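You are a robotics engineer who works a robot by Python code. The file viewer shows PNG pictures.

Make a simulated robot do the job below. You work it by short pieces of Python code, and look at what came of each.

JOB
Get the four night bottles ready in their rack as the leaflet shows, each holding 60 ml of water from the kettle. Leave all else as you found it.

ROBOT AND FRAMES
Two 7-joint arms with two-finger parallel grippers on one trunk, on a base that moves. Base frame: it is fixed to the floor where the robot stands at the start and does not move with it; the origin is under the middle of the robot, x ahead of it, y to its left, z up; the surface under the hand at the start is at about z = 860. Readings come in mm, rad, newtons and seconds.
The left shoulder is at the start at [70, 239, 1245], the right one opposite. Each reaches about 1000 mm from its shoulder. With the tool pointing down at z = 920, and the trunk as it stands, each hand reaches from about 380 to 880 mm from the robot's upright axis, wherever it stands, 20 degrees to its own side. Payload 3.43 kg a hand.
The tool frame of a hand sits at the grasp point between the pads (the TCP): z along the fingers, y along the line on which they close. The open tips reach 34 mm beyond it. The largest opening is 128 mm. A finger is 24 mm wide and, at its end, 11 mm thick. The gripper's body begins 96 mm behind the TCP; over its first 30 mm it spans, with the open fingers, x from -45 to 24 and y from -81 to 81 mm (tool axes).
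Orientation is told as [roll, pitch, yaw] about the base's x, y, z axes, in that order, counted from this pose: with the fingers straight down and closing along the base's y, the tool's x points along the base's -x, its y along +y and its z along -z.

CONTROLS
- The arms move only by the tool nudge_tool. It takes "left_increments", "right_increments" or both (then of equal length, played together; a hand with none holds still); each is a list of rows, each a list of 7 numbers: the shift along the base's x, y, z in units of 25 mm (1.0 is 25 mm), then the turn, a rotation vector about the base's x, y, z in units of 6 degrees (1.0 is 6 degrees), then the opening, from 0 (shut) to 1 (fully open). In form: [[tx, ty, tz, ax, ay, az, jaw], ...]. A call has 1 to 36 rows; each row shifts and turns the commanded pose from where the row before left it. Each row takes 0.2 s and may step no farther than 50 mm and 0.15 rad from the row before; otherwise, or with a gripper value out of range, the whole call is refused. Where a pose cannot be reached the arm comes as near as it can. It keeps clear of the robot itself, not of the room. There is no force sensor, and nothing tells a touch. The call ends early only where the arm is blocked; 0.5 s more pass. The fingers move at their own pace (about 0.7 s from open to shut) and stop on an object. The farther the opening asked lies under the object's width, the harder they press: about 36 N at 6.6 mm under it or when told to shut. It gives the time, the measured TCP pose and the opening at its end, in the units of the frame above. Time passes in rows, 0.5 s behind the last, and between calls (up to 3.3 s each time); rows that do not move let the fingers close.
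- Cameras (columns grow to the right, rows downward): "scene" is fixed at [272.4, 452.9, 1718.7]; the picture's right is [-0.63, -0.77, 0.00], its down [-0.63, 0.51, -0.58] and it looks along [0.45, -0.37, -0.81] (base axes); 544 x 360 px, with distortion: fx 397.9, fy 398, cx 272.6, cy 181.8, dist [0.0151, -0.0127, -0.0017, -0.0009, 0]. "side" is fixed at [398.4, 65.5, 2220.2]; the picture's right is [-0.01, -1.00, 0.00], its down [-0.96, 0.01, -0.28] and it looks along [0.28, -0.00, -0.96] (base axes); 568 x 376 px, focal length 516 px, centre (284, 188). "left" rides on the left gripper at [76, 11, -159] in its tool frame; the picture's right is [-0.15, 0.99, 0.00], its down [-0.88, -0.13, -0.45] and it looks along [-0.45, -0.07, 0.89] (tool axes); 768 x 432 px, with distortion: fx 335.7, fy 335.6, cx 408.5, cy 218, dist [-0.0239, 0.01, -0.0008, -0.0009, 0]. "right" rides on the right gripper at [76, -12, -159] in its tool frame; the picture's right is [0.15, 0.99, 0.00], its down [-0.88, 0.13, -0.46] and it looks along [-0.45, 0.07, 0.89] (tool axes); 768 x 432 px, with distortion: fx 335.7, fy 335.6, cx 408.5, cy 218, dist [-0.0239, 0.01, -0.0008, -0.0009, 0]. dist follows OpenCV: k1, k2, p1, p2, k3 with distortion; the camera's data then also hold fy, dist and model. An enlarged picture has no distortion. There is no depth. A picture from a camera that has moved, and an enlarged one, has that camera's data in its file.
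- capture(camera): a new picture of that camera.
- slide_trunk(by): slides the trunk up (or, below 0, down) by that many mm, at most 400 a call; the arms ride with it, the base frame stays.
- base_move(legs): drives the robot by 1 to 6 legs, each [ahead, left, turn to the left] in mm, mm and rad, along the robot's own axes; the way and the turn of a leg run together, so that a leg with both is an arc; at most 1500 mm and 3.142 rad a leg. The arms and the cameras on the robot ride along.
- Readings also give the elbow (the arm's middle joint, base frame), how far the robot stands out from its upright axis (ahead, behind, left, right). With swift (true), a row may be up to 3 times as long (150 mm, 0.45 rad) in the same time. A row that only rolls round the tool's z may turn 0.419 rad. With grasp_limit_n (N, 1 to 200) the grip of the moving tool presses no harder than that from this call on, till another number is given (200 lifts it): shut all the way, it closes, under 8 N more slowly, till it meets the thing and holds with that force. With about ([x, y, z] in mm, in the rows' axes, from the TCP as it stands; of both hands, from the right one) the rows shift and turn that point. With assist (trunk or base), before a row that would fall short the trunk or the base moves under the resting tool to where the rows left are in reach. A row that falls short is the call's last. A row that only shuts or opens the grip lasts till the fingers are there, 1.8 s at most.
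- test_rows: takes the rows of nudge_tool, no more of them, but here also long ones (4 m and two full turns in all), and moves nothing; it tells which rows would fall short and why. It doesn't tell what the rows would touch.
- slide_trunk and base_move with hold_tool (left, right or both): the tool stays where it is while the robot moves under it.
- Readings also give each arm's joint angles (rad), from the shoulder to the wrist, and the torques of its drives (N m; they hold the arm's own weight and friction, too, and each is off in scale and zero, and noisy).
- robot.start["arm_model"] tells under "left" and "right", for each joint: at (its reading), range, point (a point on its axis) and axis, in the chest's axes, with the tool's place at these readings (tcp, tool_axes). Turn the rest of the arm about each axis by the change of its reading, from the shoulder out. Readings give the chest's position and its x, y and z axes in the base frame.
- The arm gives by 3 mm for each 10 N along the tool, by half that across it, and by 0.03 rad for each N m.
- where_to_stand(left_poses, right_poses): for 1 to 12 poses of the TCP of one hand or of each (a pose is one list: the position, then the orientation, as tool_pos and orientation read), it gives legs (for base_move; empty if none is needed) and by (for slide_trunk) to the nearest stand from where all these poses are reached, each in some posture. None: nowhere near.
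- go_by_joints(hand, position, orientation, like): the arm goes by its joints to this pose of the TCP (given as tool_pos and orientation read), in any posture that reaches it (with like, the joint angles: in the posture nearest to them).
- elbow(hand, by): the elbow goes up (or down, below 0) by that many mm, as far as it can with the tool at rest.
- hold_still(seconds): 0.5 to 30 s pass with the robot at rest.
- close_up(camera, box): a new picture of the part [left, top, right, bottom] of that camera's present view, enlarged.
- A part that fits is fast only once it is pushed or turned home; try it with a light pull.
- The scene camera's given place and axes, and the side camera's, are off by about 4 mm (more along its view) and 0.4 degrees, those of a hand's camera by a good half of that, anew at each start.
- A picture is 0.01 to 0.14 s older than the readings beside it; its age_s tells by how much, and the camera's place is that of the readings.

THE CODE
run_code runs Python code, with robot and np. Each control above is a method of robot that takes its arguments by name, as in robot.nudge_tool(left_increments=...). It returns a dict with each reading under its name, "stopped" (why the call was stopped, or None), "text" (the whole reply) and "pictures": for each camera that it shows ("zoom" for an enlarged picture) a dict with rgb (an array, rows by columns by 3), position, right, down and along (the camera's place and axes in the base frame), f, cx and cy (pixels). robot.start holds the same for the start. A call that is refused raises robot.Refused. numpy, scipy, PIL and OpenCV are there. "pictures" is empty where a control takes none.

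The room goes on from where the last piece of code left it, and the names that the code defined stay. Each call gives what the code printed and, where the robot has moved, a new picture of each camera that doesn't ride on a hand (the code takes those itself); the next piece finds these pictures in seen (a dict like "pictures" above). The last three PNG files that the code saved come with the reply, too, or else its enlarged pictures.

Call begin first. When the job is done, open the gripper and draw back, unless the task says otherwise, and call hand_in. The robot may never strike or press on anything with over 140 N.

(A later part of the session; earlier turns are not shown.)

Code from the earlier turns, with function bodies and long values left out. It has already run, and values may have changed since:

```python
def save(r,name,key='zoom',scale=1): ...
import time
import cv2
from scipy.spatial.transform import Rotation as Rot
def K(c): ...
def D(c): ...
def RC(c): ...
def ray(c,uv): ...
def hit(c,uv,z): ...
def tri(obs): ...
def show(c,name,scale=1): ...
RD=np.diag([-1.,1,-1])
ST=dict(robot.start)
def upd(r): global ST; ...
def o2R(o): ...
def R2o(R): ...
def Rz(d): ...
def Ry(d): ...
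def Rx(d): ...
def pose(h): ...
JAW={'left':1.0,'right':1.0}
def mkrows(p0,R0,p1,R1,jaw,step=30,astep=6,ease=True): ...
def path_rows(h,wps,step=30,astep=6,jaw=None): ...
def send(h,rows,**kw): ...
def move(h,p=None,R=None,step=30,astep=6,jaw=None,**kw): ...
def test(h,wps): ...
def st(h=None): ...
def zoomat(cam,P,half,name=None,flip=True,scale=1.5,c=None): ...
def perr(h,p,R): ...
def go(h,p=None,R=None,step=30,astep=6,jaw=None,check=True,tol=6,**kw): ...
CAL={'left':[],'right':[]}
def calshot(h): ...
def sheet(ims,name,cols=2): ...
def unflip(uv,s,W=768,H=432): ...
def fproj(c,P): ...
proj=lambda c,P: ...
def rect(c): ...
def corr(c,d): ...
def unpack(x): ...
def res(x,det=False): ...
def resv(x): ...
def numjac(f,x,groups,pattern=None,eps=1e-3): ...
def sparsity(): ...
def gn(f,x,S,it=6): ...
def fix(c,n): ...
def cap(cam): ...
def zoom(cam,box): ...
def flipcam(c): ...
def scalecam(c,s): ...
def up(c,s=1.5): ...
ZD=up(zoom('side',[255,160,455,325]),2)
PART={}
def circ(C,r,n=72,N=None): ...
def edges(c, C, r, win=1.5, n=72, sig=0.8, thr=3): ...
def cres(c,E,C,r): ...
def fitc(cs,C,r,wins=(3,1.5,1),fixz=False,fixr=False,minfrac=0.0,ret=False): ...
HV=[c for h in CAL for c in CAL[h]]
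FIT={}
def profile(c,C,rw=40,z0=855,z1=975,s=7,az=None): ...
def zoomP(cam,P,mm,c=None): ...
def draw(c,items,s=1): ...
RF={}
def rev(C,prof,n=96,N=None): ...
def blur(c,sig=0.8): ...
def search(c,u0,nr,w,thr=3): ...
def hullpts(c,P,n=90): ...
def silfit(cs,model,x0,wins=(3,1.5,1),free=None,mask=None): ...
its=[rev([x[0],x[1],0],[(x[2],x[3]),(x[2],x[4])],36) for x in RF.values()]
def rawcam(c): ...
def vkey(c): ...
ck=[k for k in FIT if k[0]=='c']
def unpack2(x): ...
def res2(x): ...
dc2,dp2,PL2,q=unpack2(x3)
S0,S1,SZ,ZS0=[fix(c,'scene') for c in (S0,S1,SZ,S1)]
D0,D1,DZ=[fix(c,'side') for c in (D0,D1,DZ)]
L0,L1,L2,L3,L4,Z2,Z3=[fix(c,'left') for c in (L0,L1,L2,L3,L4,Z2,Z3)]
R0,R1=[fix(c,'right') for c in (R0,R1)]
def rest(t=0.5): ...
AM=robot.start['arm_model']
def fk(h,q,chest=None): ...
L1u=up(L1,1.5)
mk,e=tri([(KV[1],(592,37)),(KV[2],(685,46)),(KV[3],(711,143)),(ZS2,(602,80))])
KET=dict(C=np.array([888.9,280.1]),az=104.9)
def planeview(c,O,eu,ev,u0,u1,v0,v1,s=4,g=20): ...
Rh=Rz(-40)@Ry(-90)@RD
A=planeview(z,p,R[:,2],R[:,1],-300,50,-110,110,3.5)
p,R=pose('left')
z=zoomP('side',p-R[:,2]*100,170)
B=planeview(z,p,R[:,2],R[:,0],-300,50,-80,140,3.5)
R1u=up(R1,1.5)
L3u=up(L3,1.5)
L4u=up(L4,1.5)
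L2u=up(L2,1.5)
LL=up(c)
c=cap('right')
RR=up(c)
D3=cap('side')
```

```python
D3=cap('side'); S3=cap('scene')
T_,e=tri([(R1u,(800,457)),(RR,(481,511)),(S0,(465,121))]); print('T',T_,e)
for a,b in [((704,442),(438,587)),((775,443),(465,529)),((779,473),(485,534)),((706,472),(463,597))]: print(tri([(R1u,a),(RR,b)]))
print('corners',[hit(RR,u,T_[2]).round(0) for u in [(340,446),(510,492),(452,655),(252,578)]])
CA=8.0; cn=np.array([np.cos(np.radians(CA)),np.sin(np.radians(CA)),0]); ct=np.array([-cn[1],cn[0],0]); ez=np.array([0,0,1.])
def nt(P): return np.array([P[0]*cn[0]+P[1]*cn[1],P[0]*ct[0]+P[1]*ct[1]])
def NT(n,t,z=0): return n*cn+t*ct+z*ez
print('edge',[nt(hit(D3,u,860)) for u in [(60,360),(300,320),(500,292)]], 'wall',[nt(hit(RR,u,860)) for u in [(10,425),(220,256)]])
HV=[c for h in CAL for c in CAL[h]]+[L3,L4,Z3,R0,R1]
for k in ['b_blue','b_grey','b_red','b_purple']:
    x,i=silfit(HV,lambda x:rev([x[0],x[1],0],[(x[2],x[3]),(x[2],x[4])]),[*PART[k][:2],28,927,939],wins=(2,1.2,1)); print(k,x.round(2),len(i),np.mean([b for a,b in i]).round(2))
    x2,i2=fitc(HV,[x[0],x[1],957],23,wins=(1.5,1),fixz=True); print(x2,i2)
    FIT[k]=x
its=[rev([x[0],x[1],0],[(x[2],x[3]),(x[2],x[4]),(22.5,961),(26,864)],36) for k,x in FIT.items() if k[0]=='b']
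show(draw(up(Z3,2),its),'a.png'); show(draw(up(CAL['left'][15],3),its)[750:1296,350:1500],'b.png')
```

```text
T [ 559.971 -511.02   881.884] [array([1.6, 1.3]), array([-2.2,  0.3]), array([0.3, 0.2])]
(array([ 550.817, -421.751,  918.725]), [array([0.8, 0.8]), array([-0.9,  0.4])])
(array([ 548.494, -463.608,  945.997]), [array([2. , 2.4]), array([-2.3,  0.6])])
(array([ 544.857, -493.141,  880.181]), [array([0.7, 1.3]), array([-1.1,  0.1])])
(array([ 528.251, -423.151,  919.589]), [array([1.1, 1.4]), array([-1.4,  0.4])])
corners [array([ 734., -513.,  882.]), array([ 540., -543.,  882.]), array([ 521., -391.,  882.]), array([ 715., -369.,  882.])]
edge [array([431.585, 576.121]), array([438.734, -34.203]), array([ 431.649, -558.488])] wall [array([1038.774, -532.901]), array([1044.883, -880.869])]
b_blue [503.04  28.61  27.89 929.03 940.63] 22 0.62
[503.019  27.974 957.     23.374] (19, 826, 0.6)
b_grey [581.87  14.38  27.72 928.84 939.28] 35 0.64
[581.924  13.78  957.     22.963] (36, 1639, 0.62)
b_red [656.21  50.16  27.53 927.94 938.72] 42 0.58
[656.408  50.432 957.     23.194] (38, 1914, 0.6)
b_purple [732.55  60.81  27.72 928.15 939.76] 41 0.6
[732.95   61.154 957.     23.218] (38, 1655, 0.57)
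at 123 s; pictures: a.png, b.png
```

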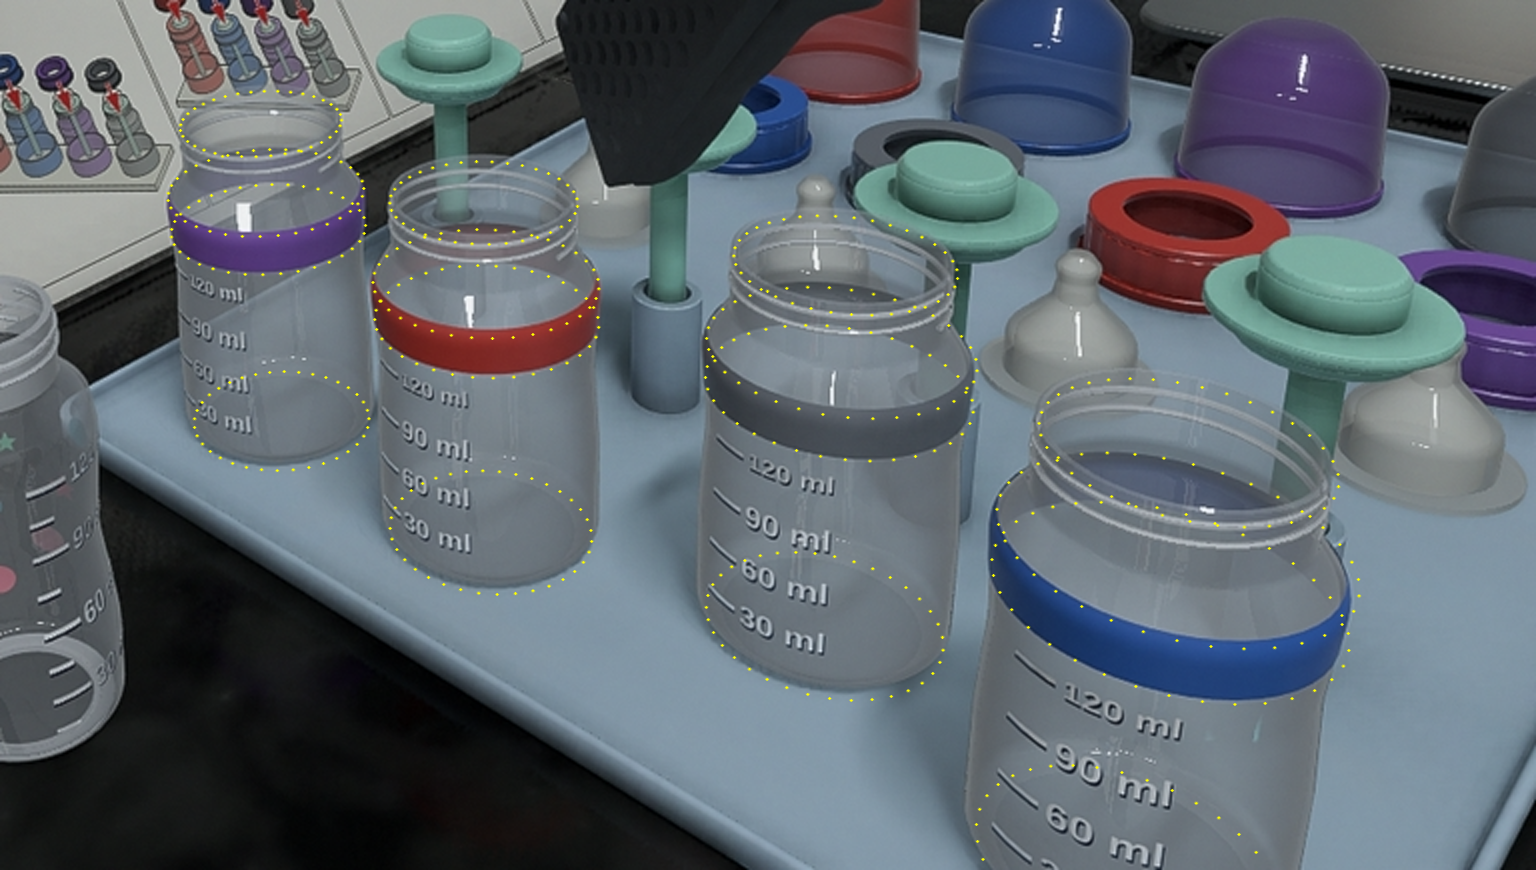

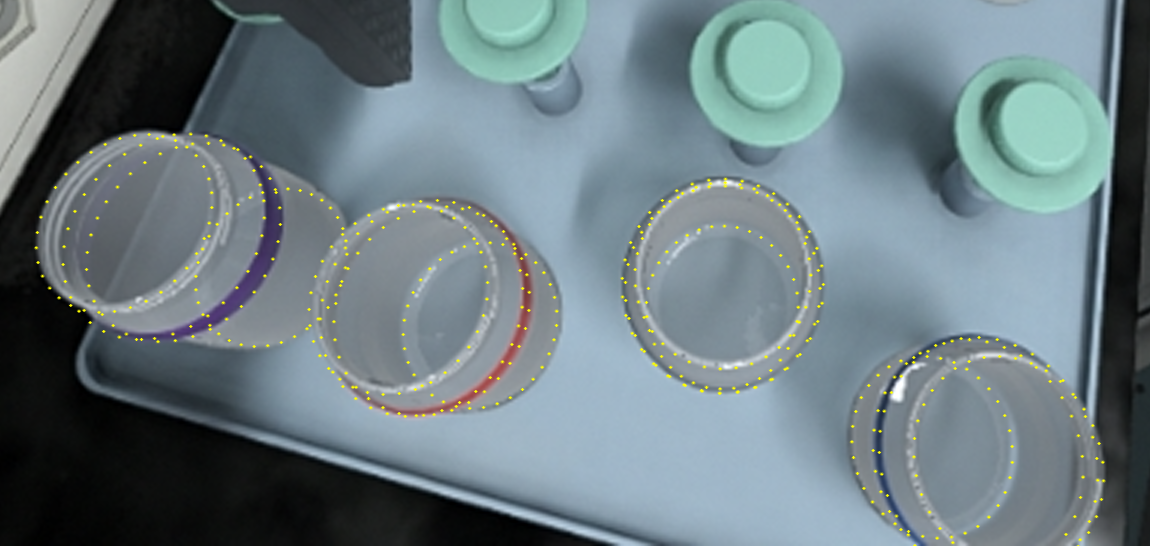

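```python
ZT=865.0; ZSC=881.0; ZC=860.0
POS={k:np.array(FIT[k][:2]) for k in FIT if k[0]=='b'}
for k in ['v0','v1','v2','v3']: POS[k]=FIT[k][0][:2].copy()
for k in ['t0','t1','t2','t3']: POS[k]=PART[k][:2].copy()
for i,k in enumerate(ck): POS[k]=q[2*i:2*i+2].copy()
for k,uv in {'k_red':(799,137),'k_blue':(826,263),'k_purple':(855,392),'k_grey':(885,524)}.items(): POS[k]=hit(ZD,uv,885)[:2]
SHAPE={'b':[(28,0,84),(23.5,0,97)],'v':[(22,0,88),(13,0,98)],'t':[(22,0,3),(16.5,0,22),(6,0,42)],'c':[(28,0,20)],'k':[(29,0,59)]}
ZB={k:ZT for k in POS}
FIXED={'jar':(767,437,60,972),'jarlid':(678,415,44,885),'steat':(695,288,24,916),'scap':(712,219,24,912),'sbottle':(681,176,28,972),'warmer':(698,-665,68,968),'wknob':(635,-680,22,920),'cream':(883,-565,38,922),'steril':(1020,-790,140,1180)}
for k in RF: FIXED['ring_'+k]=(RF[k][0],RF[k][1],34,896)
HELD={'left':None,'right':None}
def boxpts(x,y,z,d=12):
    g=[np.linspace(a,b,max(2,int(np.ceil((b-a)/d))+1)) for a,b in(x,y,z)]
    P=np.array(np.meshgrid(*g)).reshape(3,-1).T
    return P[(np.isin(P[:,0],x))|(np.isin(P[:,1],y))|(np.isin(P[:,2],z))]
def handpts(w):
    h=w/2; F=[]
    for a,b,z0,z1 in[(h,h+11,-10,34),(h,h+16,-96,-10)]:
        F+=[boxpts((-12,12),(a,b),(z0,z1),6),boxpts((-12,12),(-b,-a),(z0,z1),6)]
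    F+=[boxpts((-24,24),(-68,68),(-143,-96)),boxpts((-45,-24),(-18,18),(-135,-100)),boxpts((66,100),(-26,26),(-187,-153)),boxpts((-42,42),(-42,42),(-280,-143),28)]
    return np.vstack(F)
def dcyl(P,x,y,r,z0,z1):
    a=np.hypot(P[:,0]-x,P[:,1]-y)-r; b=np.maximum(P[:,2]-z1,z0-P[:,2])
    return (np.hypot(np.maximum(a,0),np.maximum(b,0))+np.minimum(np.maximum(a,b),0)).min()
def dbox(P,O,A,lo,hi):
    Q=(P-O)@np.array(A).T; d=np.maximum(np.array(lo)-Q,Q-np.array(hi))
    return (np.linalg.norm(np.maximum(d,0),axis=1)+np.minimum(d.max(1),0)).min()
LO=np.array([829.7,110.5,861.]); lu=-ct; ln=np.array([-0.859,-0.121,0.498]); lv=np.cross(ln,lu); lv*=np.sign(lv[2])
def clear(P,skip=()):
    o={}
    for k in POS:
        if k not in skip and k not in HELD.values(): o[k]=min(dcyl(P,*POS[k],r,ZB[k]+a,ZB[k]+b) for r,a,b in SHAPE[k[0]])
    for k,(x,y,r,z) in FIXED.items(): o[k]=dcyl(P,x,y,r,800,z)
    if 'kettle' not in HELD.values():
        s_=np.array([np.cos(np.radians(KET['az'])),np.sin(np.radians(KET['az'])),0]); O=np.r_[KET['C'],0]; A=[s_,np.cross(ez,s_),ez]
        o['kettle']=min([dcyl(P,*KET['C'],r,800,z) for r,z in[(82,960),(76,1000),(66,1030),(55,1068),(40,1084)]]+[dbox(P,O,A,(0,-25,980),(90,25,1047))])
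        o['handle']=min(dbox(P,O,A,(-112,-15,870),(0,15,1069)),dbox(P,O,A,(-135,-15,870),(0,15,1045)))
    o['leaflet']=min(dbox(P,LO,[lu,lv,ln],(0,0,-8),(422,305,0)),dbox(P,LO,[lu,cn,ez],(0,100,0),(422,220,150)))
    o['cupboard']=dbox(P,np.zeros(3),[cn,ct,ez],(660,-2000,1495),(1100,2500,2300))
    o['wall']=1038-(P@cn).max()
    o['counter']=dbox(P,np.zeros(3),[cn,ct,ez],(430,-2000,0),(1100,2500,860))
    o['tray']=dbox(P,np.zeros(3),[cn,ct,ez],(452,-424,0),(790,6,868))
    o['scale']=dbox(P,np.zeros(3),[cn,ct,ez],(458,-615,0),(660,-458,ZSC))
    return {k:v for k,v in o.items() if not any(k==s or (s[-1]=='*' and k.startswith(s[:-1])) for s in skip)}
LOAD={'left':None,'right':None}
def pathclear(h,wps,w=None,skip=(),start=None):
    p,R=start or pose(h); w=ST[h+'_grip_width'] if w is None else w; HP=handpts(w)
    if LOAD[h] is not None: HP=np.vstack([HP,LOAD[h]])
    best={}
    for p1,R1 in wps:
        p1=p if p1 is None else np.array(p1,float); R1=R if R1 is None else R1
        rv=Rot.from_matrix(R1@R.T).as_rotvec(); n=int(max(np.linalg.norm(p1-p)/12,np.linalg.norm(rv)/0.06))+2
        for t in np.linspace(0,1,n):
            for k,v in clear(p+(p1-p)*t+HP@(Rot.from_rotvec(rv*t).as_matrix()@R).T,skip).items(): best[k]=min(best.get(k,1e9),v)
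        p,R=p1,R1
    return [(k,round(float(v),1)) for k,v in sorted(best.items(),key=lambda a:a[1])[:4]]
def sgo(h,p=None,R=None,margin=40,skip=(),step=20,astep=4,jaw=None,**kw):
    w=ST[h+'_grip_width'] if jaw is None or HELD[h] else max(jaw*128.2,ST[h+'_grip_width'])
    c=pathclear(h,[(p,R)],w,skip)
    if c[0][1]<margin: raise RuntimeError(f'clearance {c}')
    return go(h,p,R,step,astep,jaw,**kw)
def jaws(h,w,**kw):
    return send(h,[[0,0,0,0,0,0,w/128.2]],**kw)
def Y(d): return Rz(d)@RD
for ya in range(-60,61,15): print(ya,pathclear('right',[([*POS['b_blue'],950],None)],76,('b_blue',),start=(np.r_[POS['b_blue'],1050],Y(ya))))
sgo('left',[480,520,1200],Y(0),astep=5)
sgo('right',[520,-200,1150],Y(-20),jaw=76/128.2); sgo('right',[*POS['b_blue'],1045],Y(-20)); rest(); st()
c=cap('right'); show(draw(up(c,1.5),[rev([*POS['b_blue'],0],[(28,928),(28,940),(22.5,962)],36)]),'a.png')
```

```text
-60 [('b_grey', 13.5), ('v3', 42.7), ('tray', 48.0), ('counter', 56.0)]
-45 [('b_grey', 25.8), ('v3', 31.8), ('tray', 48.0), ('counter', 56.0)]
-30 [('v3', 19.5), ('b_grey', 36.3), ('tray', 48.0), ('counter', 56.0)]
-15 [('v3', 10.3), ('b_grey', 46.7), ('tray', 48.0), ('counter', 56.0)]
0 [('v3', 8.7), ('b_grey', 42.9), ('tray', 48.0), ('v2', 55.8)]
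15 [('v3', 9.0), ('b_grey', 32.6), ('v2', 44.1), ('tray', 48.0)]
30 [('v3', 9.8), ('b_grey', 21.2), ('v2', 37.0), ('tray', 48.0)]
45 [('b_grey', 9.6), ('v3', 18.3), ('v2', 36.4), ('tray', 48.0)]
60 [('b_grey', 2.4), ('v3', 30.5), ('v2', 36.0), ('tray', 48.0)]
left [ 478.7  519.8 1200.4] [0.  0.1 0.3] w 128.1 elb [167.9, 653.4, 1392.7] q [2.142, 1.386, -1.965, 1.916, 1.719, -1.693, 0.525]
right [ 502.6   28.1 1044.5] [  0.1   0.1 -19.7] w 76.1 elb [492.4, -306.8, 1344.0] q [1.59, 0.23, -1.768, 1.885, -1.616, 1.377, -1.14]
at 135 s; pictures: scene, side, a.png
```

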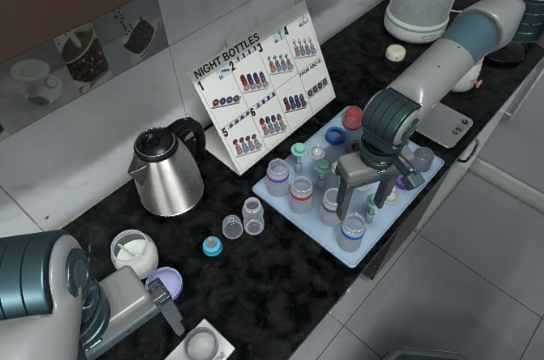

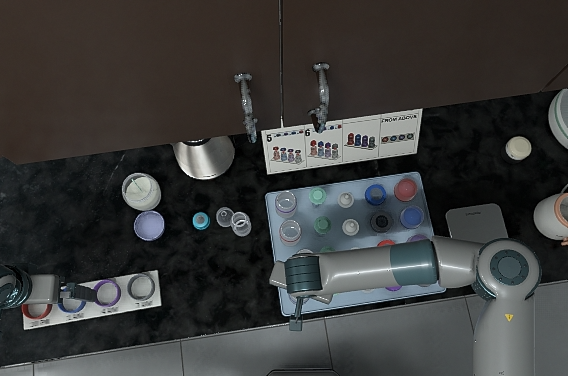

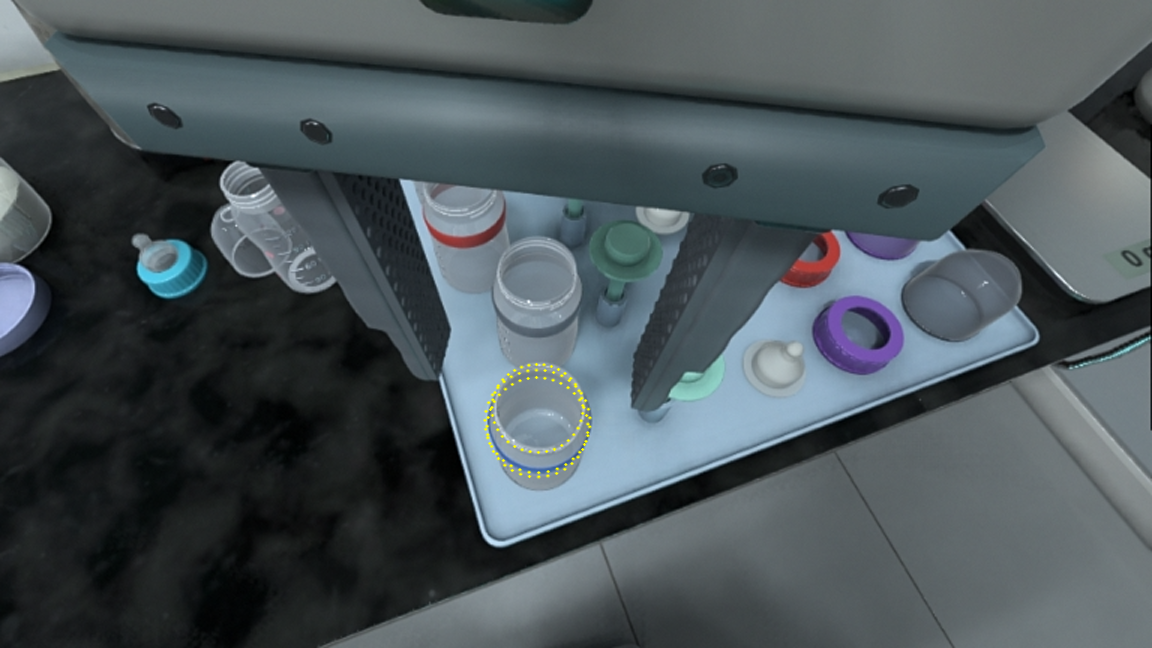

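```python
def fine(h,p,R,tol=0.6,atol=0.3,n=3,verbose=False,**kw):
    for i in range(n):
        e,a=perr(h,p,R)
        if verbose: print('  err',e.round(2),a.round(2))
        if np.linalg.norm(e)<tol and np.linalg.norm(a)<atol: break
        if np.linalg.norm(e)>12: raise RuntimeError(f'fine: too far {e}')
        send(h,[list(np.r_[e/25,a/6,JAW[h]])],**kw)
    return perr(h,p,R)
P=np.r_[POS['b_blue'],1010]; R=Y(-38)
sgo('right',P,R,margin=10); print(fine('right',P,R,verbose=True))
P[2]=948; sgo('right',P,R,margin=12,skip=('b_blue',),step=10); print(fine('right',P,R,verbose=True))
c=cap('right'); show(draw(up(c,1.5),[rev([*POS['b_blue'],0],[(28,928),(28,940),(22.5,962)],36)]),'a.png')
r=jaws('right',0,grasp_limit_n=18); rest(); st('right')
c=cap('right'); show(draw(up(c,1.5),[rev([*POS['b_blue'],0],[(28,928),(28,940),(22.5,962)],36)]),'b.png')
```

```text
err [ 0.54 -0.09 -0.7 ] [-0.07 -0.09  0.16]
  err [ 0.24 -0.09 -0.6 ] [-0.07 -0.09  0.16]
  err [ 0.84 -0.99  0.9 ] [ 0.22 -0.1  -0.18]
(array([-1.058,  0.105, -0.6  ]), array([-0.049,  0.402,  0.158]))
  err [ 1.24  1.61 -0.2 ] [-0.06 -0.17 -0.24]
  err [-0.26 -1.99  0.1 ] [-0.06 -0.17 -0.24]
  err [-0.46 -0.69 -0.6 ] [0.22 0.19 0.33]
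(array([-0.158,  1.105, -0.4  ]), array([-0.412,  0.032,  0.332]))
right [502.4  27.3 947.3] [  0.1   0.3 -37.9] w 54.3 elb [487.7, -297.9, 1284.2] q [1.433, 0.213, -1.862, 1.803, -1.784, 1.288, -0.84]
at 144 s; pictures: scene, side, a.png, b.png
```

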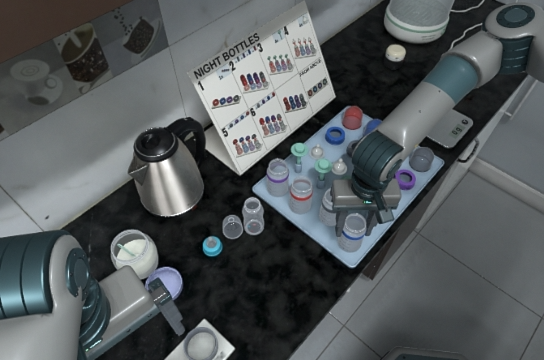

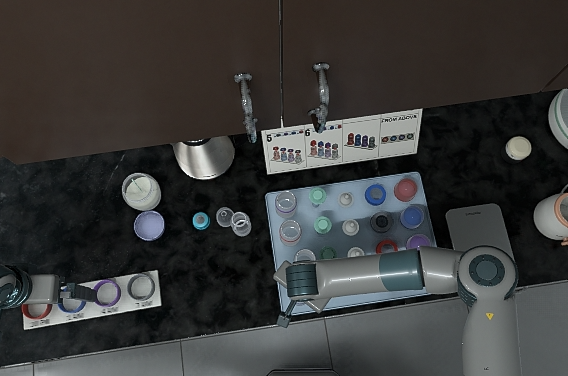

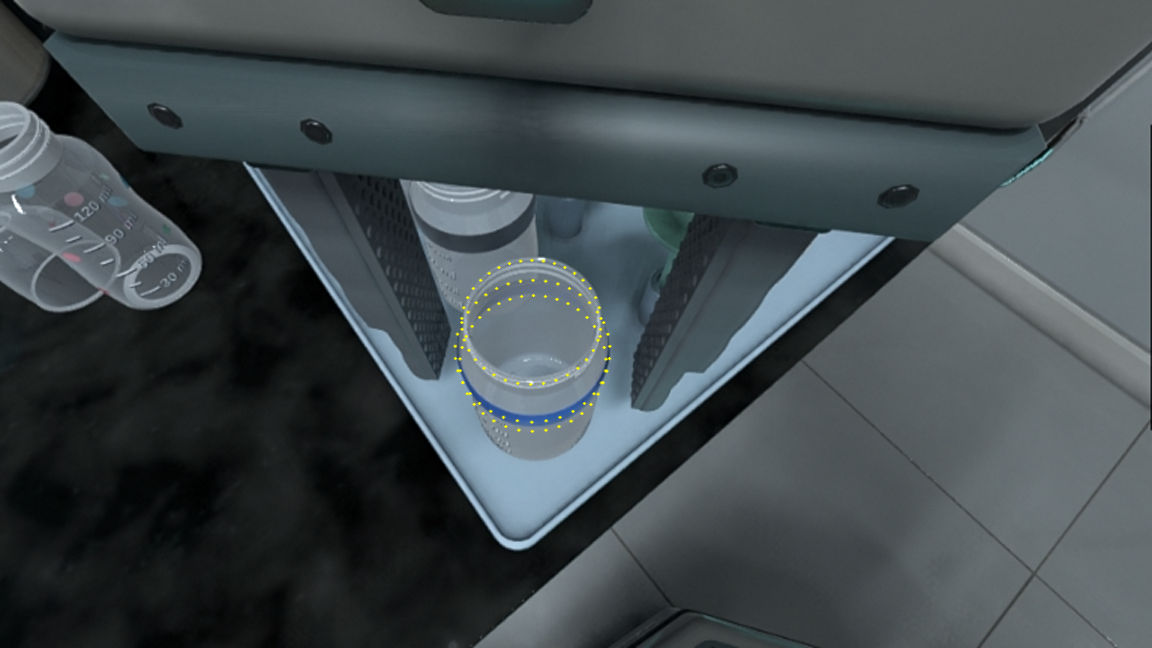

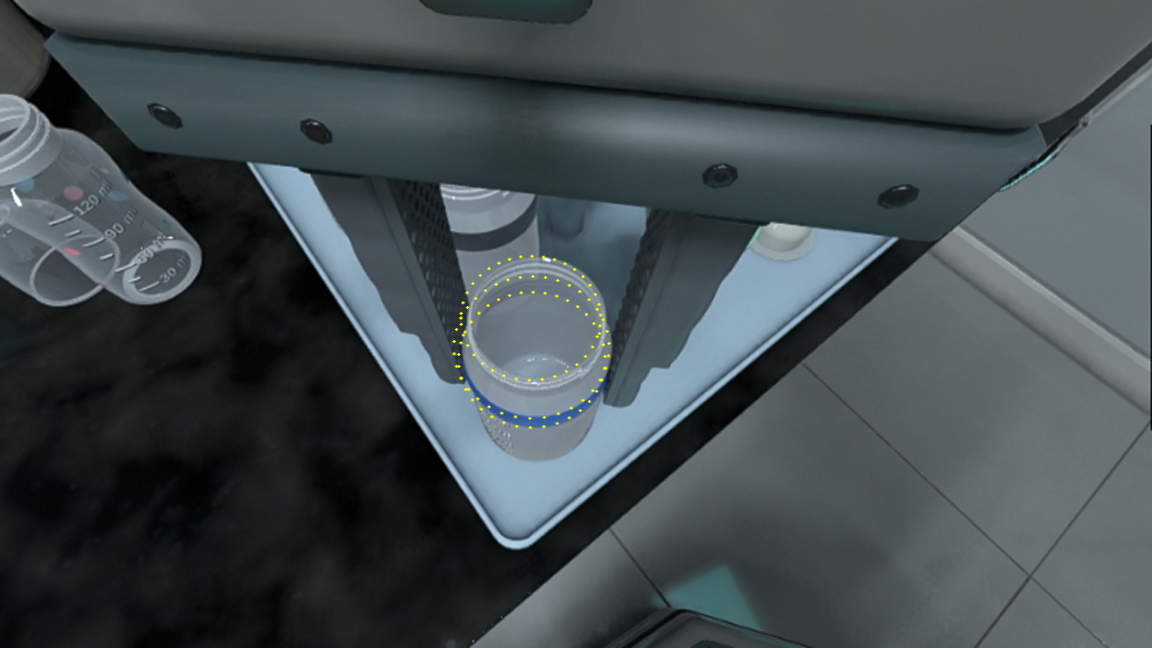

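```python
def hold(h,k):
    p,R=pose(h); HELD[h]=k
    P=np.vstack([rev([p[0],p[1],ZB[k]],[(r,a),(r,(a+b)/2),(r,b),(r/2,a)],16) for r,a,b in SHAPE[k[0]]])
    LOAD[h]=(P-p)@R; GRIP[h]=p[2]-ZB[k]
def drop(h,xy,z):
    k=HELD[h]; POS[k]=np.array(xy[:2],float); ZB[k]=z; HELD[h]=None; LOAD[h]=None
GRIP={}
HOME={k:POS[k].copy() for k in POS}
hold('right','b_blue'); p,R=pose('right')
sgo('right',p+[0,0,25],R,margin=10,skip=('tray','counter'),step=8)
sgo('right',[p[0],p[1],1095],R,margin=10,skip=('tray','counter'))
SP=NT(559,-536)
sgo('right',[SP[0],SP[1],1095],R,margin=40,step=25)
zz=ZSC+GRIP['right']
sgo('right',[SP[0],SP[1],zz+8],R,margin=20,skip=('scale','counter')); rest(); st('right')
S=cap('scene'); z=zoomP('scene',SP+[0,0,900],110,S); show(z,'a.png',2)
```

```text
right [ 627.4 -451.9  970.4] [  0.2   0.6 -37.9] w 54.3 elb [328.5, -579.3, 1313.5] q [1.47, 0.99, -1.801, 1.48, -1.588, 1.251, -1.981]
at 156 s; pictures: scene, side, a.png
```

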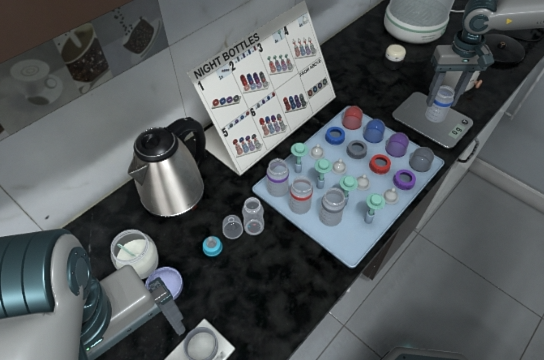

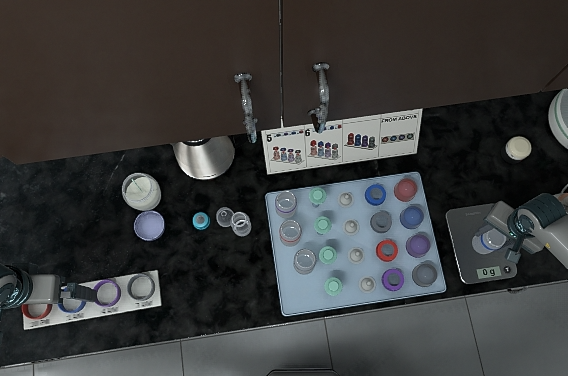

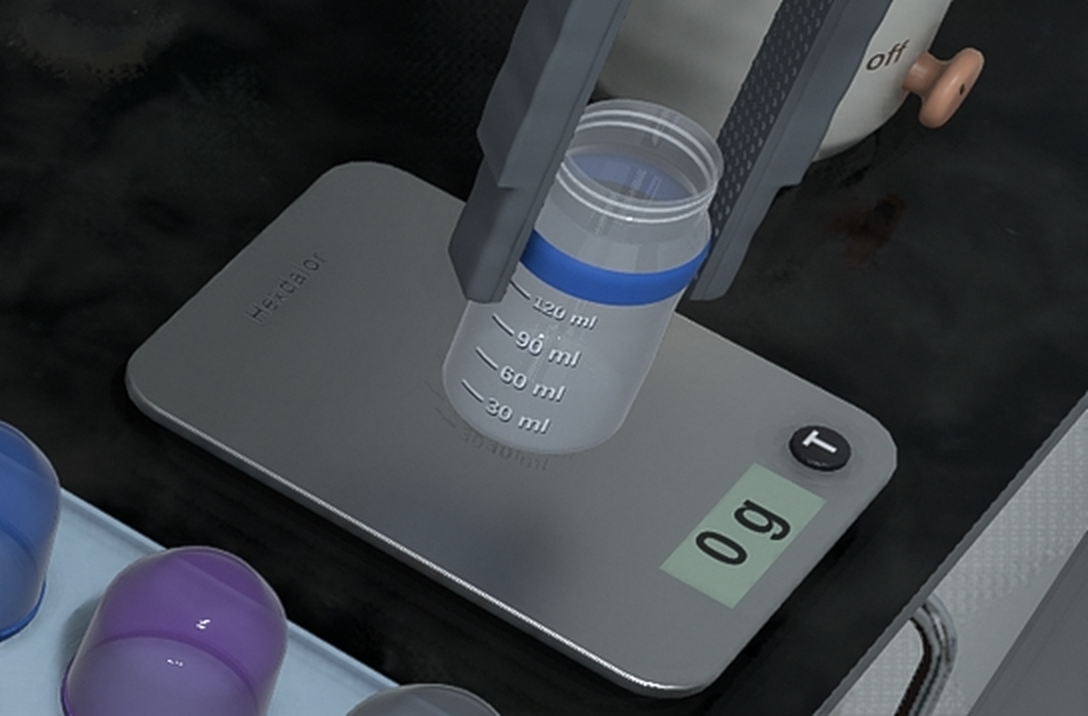

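```python
z2=scalecam(z,2)
DISP=np.array([hit(z2,u,878) for u in [(659,571),(754,463),(826,499),(733,608)]])  # top-left, top-right, bottom-right, bottom-left
print(DISP)
uvd=proj(S,DISP.mean(0))[0]; DBOX=[uvd[0]-45,uvd[1]-38,uvd[0]+45,uvd[1]+22]
def disp(c=None):
    c=c or zoom('scene',DBOX); u=proj(c,DISP).astype(np.float32)
    M=cv2.getPerspectiveTransform(u,np.float32([[0,0],[200,0],[200,90],[0,90]]))
    return cv2.warpPerspective(c['rgb'],M,(200,90),flags=cv2.INTER_CUBIC),c
DS=[]
d0,_=disp(); DS.append(d0)
def ink(d):
    g=cv2.cvtColor(d,cv2.COLOR_RGB2GRAY).astype(float)[6:-6,6:-6]; b=np.percentile(g,80); return np.clip((b-g)/(b*0.8),0,1)
for i in range(10):
    send('right',[[0,0,-1.5/25,0,0,0,0]]); d,_=disp(); DS.append(d); df=abs(ink(d)-ink(d0)).mean(); print(pose('right')[0],round(df,3))
    if df>0.04: break
show(np.hstack(DS),'a.png')
```

```text
[[ 560.492 -431.403  878.   ]
 [ 569.535 -491.31   878.   ]
 [ 546.538 -495.532  878.   ]
 [ 537.459 -436.104  878.   ]]
[ 628.6 -451.6  970.1] 0.005
[ 627.9 -452.7  967.3] 0.005
[ 628.1 -450.8  967. ] 0.005
[ 628.7 -452.3  965.4] 0.005
[ 627.3 -451.8  964.1] 0.005
[ 626.1 -452.6  962.8] 0.005
[ 626.5 -451.9  961.7] 0.28
at 160 s; pictures: scene, side, a.png
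```

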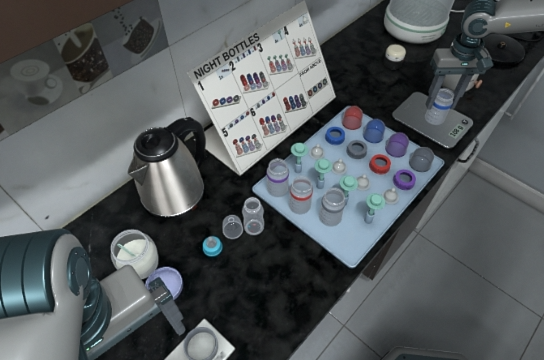

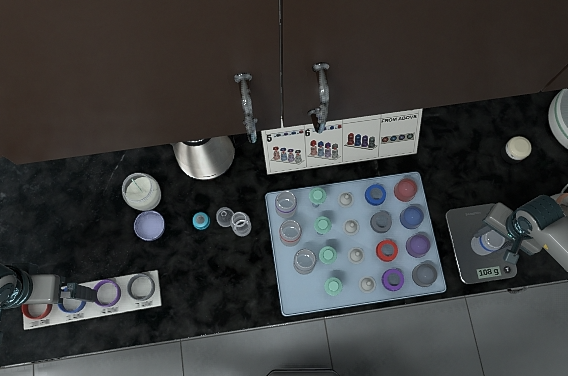

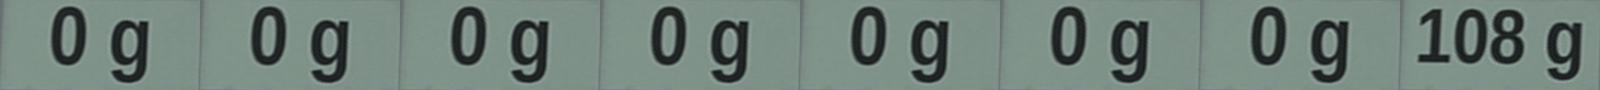

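```python
ZSC=879.7
DS=[DS[0],DS[-1]]
for dz in [-0.4,-0.4,-0.3,0.3,0.3,0.3,-0.3,-0.3,0.3,0.3]:
    send('right',[[0,0,dz/25,0,0,0,0]]); d,_=disp(); DS.append(d)
st('right')
jaws('right',76); rest(1); d,_=disp(); DS.append(d)
p,R=pose('right'); drop('right',p,ZSC)
sgo('right',p+[0,0,100],R,margin=3,skip=('b_blue','scale'),step=12); rest(1); d,c=disp(); DS.append(d)
sheet(DS,'a.png',7); show(c,'b.png',1.5)
import glob; print(glob.glob('/usr/share/fonts/**/*.ttf',recursive=True)[:20])
```

```text
right [ 627.7 -451.1  961.4] [  0.2   0.6 -37.9] w 54.3 elb [331.9, -574.8, 1309.4] q [1.454, 0.983, -1.801, 1.471, -1.595, 1.239, -1.981]
[]
at 168 s; pictures: scene, side, a.png, b.png
```

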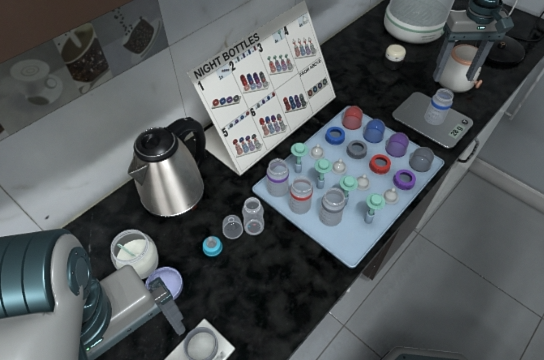

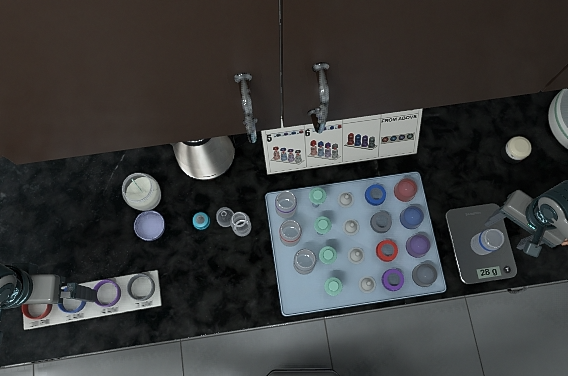

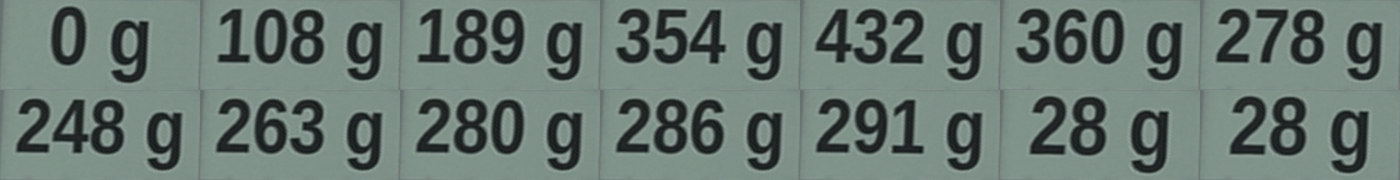

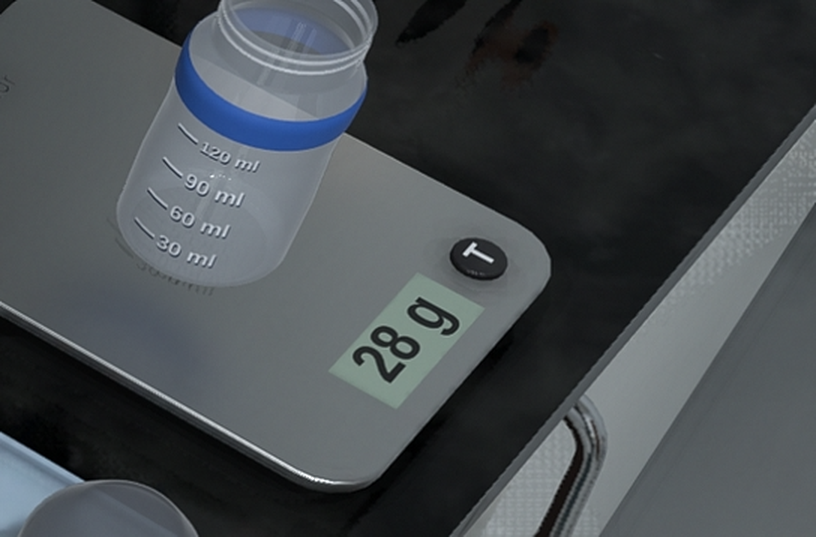

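```python
DISP=np.array([hit(z2,u,880) for u in [(659,571),(754,463),(826,499),(733,608)]])
def glyphs(d):
    g=cv2.cvtColor(d,cv2.COLOR_RGB2GRAY).astype(np.float32); b=np.percentile(g,75); lo=np.percentile(g,5); k=np.clip((b-g)/max(b-lo,1),0,1)
    m=(k>0.55).astype(np.uint8); m[:,:6]=0; m[:,-5:]=0; m[:2]=0
    n,lab,stt,_=cv2.connectedComponentsWithStats(m,connectivity=4)
    bs=sorted([s_ for s_ in stt[1:] if s_[3]>35 and s_[2]>12 and s_[4]>200],key=lambda s_:s_[0])
    out=[]
    for x,y,w,h,a in bs[:-1]:
        k_=int(round(w/(0.62*h))) if w>0.9*h else 1
        for j in range(k_): out.append(cv2.GaussianBlur(cv2.resize(k[y:y+h,x+j*w//k_:x+(j+1)*w//k_],(20,32),interpolation=cv2.INTER_AREA),(0,0),0.7))
    return out
TPL=[]
for d,t in zip(DS,'0 108 189 354 432 360 278 248 263 280 286 291 28 28'.split()):
    g=glyphs(d); assert len(g)==len(t),(t,len(g)); TPL+=list(zip(t,g))
def ocr(d):
    s_='';worst=1
    for g in glyphs(d):
        sc_=[(np.corrcoef(g.ravel(),t.ravel())[0,1],ch) for ch,t in TPL]; b=max(sc_); s_+=b[1]; worst=min(worst,b[0])
    return (int(s_) if s_ and worst>0.88 else None),round(float(worst),2)
def weigh(cam='scene',box=None):
    d,c=disp(zoom(cam,box or DBOX)); return ocr(d),d,c
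t0=time.time(); print(weigh()[0],time.time()-t0, ocr(disp(zoomP('side',DISP.mean(0),60))[0]))
# bottle on the scale
rest(); c=cap('right'); zz_=zoomP('right',[*POS['b_blue'],950],60,c); zs=zoomP('scene',[*POS['b_blue'],930],70)
BAND=lambda zb:(lambda x:rev([x[0],x[1],zb],[(27.8,63.3),(27.8,74.7)]))
print(POS['b_blue'],silfit([zz_],BAND(ZSC),POS['b_blue']),silfit([zs],BAND(ZSC),POS['b_blue']))
def ik(h,p,R,q0,chest,it=60):
    q=np.array(q0,float); rg=np.array(AM[h]['range']); mid=rg.mean(1); hw=(rg[:,1]-rg[:,0])/2
    for i in range(it):
        T,RT,pts,axs=fk(h,q,chest); e=np.r_[(p-T)/300,Rot.from_matrix(R@RT.T).as_rotvec()]
        J=np.vstack([np.cross(axs,T-pts).T/300,axs.T]); Ji=J.T@np.linalg.inv(J@J.T+1e-4*np.eye(6))
        g=-0.3*((q-mid)/hw)**5
        dq=Ji@e+(np.eye(7)-Ji@J)@g; dq*=min(1,0.3/abs(dq).max()); q=np.clip(q+dq,rg[:,0],rg[:,1])
    return q,round(float(np.linalg.norm(e)*300),1),round(float(np.minimum(q-rg[:,0],rg[:,1]-q).min()),2),pts[3].round(0)
def chest(n,t,hd,z): return (NT(n,t,z),Rz(hd))
def kframe(az,tilt=0):
    # kettle axes: x toward the spout, z up; tilt in degrees tips the spout down
    return Rz(az)@Ry(tilt)
LEAN=15
GK=np.array([-116,0,129.]); RK=Ry(LEAN)@np.diag([1.,-1,-1])   # tool in the kettle's frame (origin: middle of its bottom)
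def ktool(C,F): return np.array(C,float)+F@GK, F@RK
SPOUT=np.array([87.8,0,185.3])
pg,Rg=ktool([*KET['C'],ZC],kframe(KET['az'])); print(pg,np.degrees(R2o(Rg)))
q0=ST['right_joint angles']
for n,t,hd,z in [(60,260,43,1300),(60,300,43,1300),(60,260,35,1300),(80,260,30,1300),(40,200,53,1300)]:
    print((n,t,hd,z),[ik('right',pg+d,Rg,q0,chest(n,t,hd,z))[:] for d in ([0,0,0],[0,0,150],[-250,-30,150])])
```

```text
(28, 1.0) 0.8528175354003906 (28, 0.99)
[ 626.9 -451.6] (array([ 627.746, -449.674]), [(75, 0.93)]) (array([ 625.334, -449.089]), [(80, 0.88)])
[918.727 168.    989.   ] [  0.  -15.  -75.1]
(60, 260, 43, 1300) [(array([ 1.48 ,  1.108, -1.676,  1.152, -1.758,  1.524, -1.012]), 0.0, 0.48, array([ 647.,   14., 1277.])), (array([ 1.839,  1.107, -1.828,  1.162, -1.684,  1.738, -1.062]), 0.0, 0.27, array([ 644.,   10., 1351.])), (array([ 1.755,  1.48 , -1.568,  2.155, -1.56 ,  1.96 , -0.425]), 0.0, 0.05, array([ 576., -128., 1313.]))]
(60, 300, 43, 1300) [(array([ 1.458,  1.164, -1.647,  1.145, -1.772,  1.515, -1.073]), 0.0, 0.49, array([ 634.,   30., 1276.])), (array([ 1.836,  1.165, -1.804,  1.155, -1.718,  1.743, -1.127]), 0.0, 0.26, array([ 631.,   27., 1345.])), (array([ 1.416,  1.571, -1.216,  2.15 , -1.592,  1.97 , -0.529]), 0.0, 0.04, array([ 545., -118., 1306.]))]
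(60, 260, 35, 1300) [(array([ 1.509,  0.869, -1.726,  1.005, -1.728,  1.508, -1.059]), 0.0, 0.5, array([ 637.,   27., 1277.])), (array([ 1.802,  0.867, -1.847,  1.016, -1.627,  1.69 , -1.106]), 0.0, 0.32, array([ 633.,   24., 1361.])), (array([ 1.947,  1.253, -1.837,  2.075, -1.531,  1.839, -0.428]), 0.0, 0.17, array([ 570., -131., 1352.]))]
(80, 260, 30, 1300) [(array([ 1.523,  0.768, -1.748,  1.021, -1.718,  1.509, -1.03 ]), 0.0, 0.5, array([ 643.,   20., 1279.])), (array([ 1.8  ,  0.765, -1.858,  1.033, -1.595,  1.677, -1.076]), 0.0, 0.33, array([ 638.,   17., 1367.])), (array([ 1.968,  1.131, -1.882,  2.082, -1.499,  1.78 , -0.395]), 0.0, 0.23, array([ 579., -133., 1373.]))]
(40, 200, 53, 1300) [(array([ 1.427,  1.256, -1.611,  1.177, -1.763,  1.541, -0.964]), 0.0, 0.47, array([ 658.,    1., 1275.])), (array([ 1.847,  1.258, -1.784,  1.187, -1.736,  1.794, -1.018]), 0.0, 0.21, array([ 656.,   -3., 1338.])), (array([ 1.228,  1.602, -1.035,  2.168, -1.542,  1.975, -0.353]), 0.0, 0.03, array([ 598., -132., 1310.]))]
at 168 s; pictures: scene, side, 304_zoom.png, 307_zoom.png, 309_zoom.png
```

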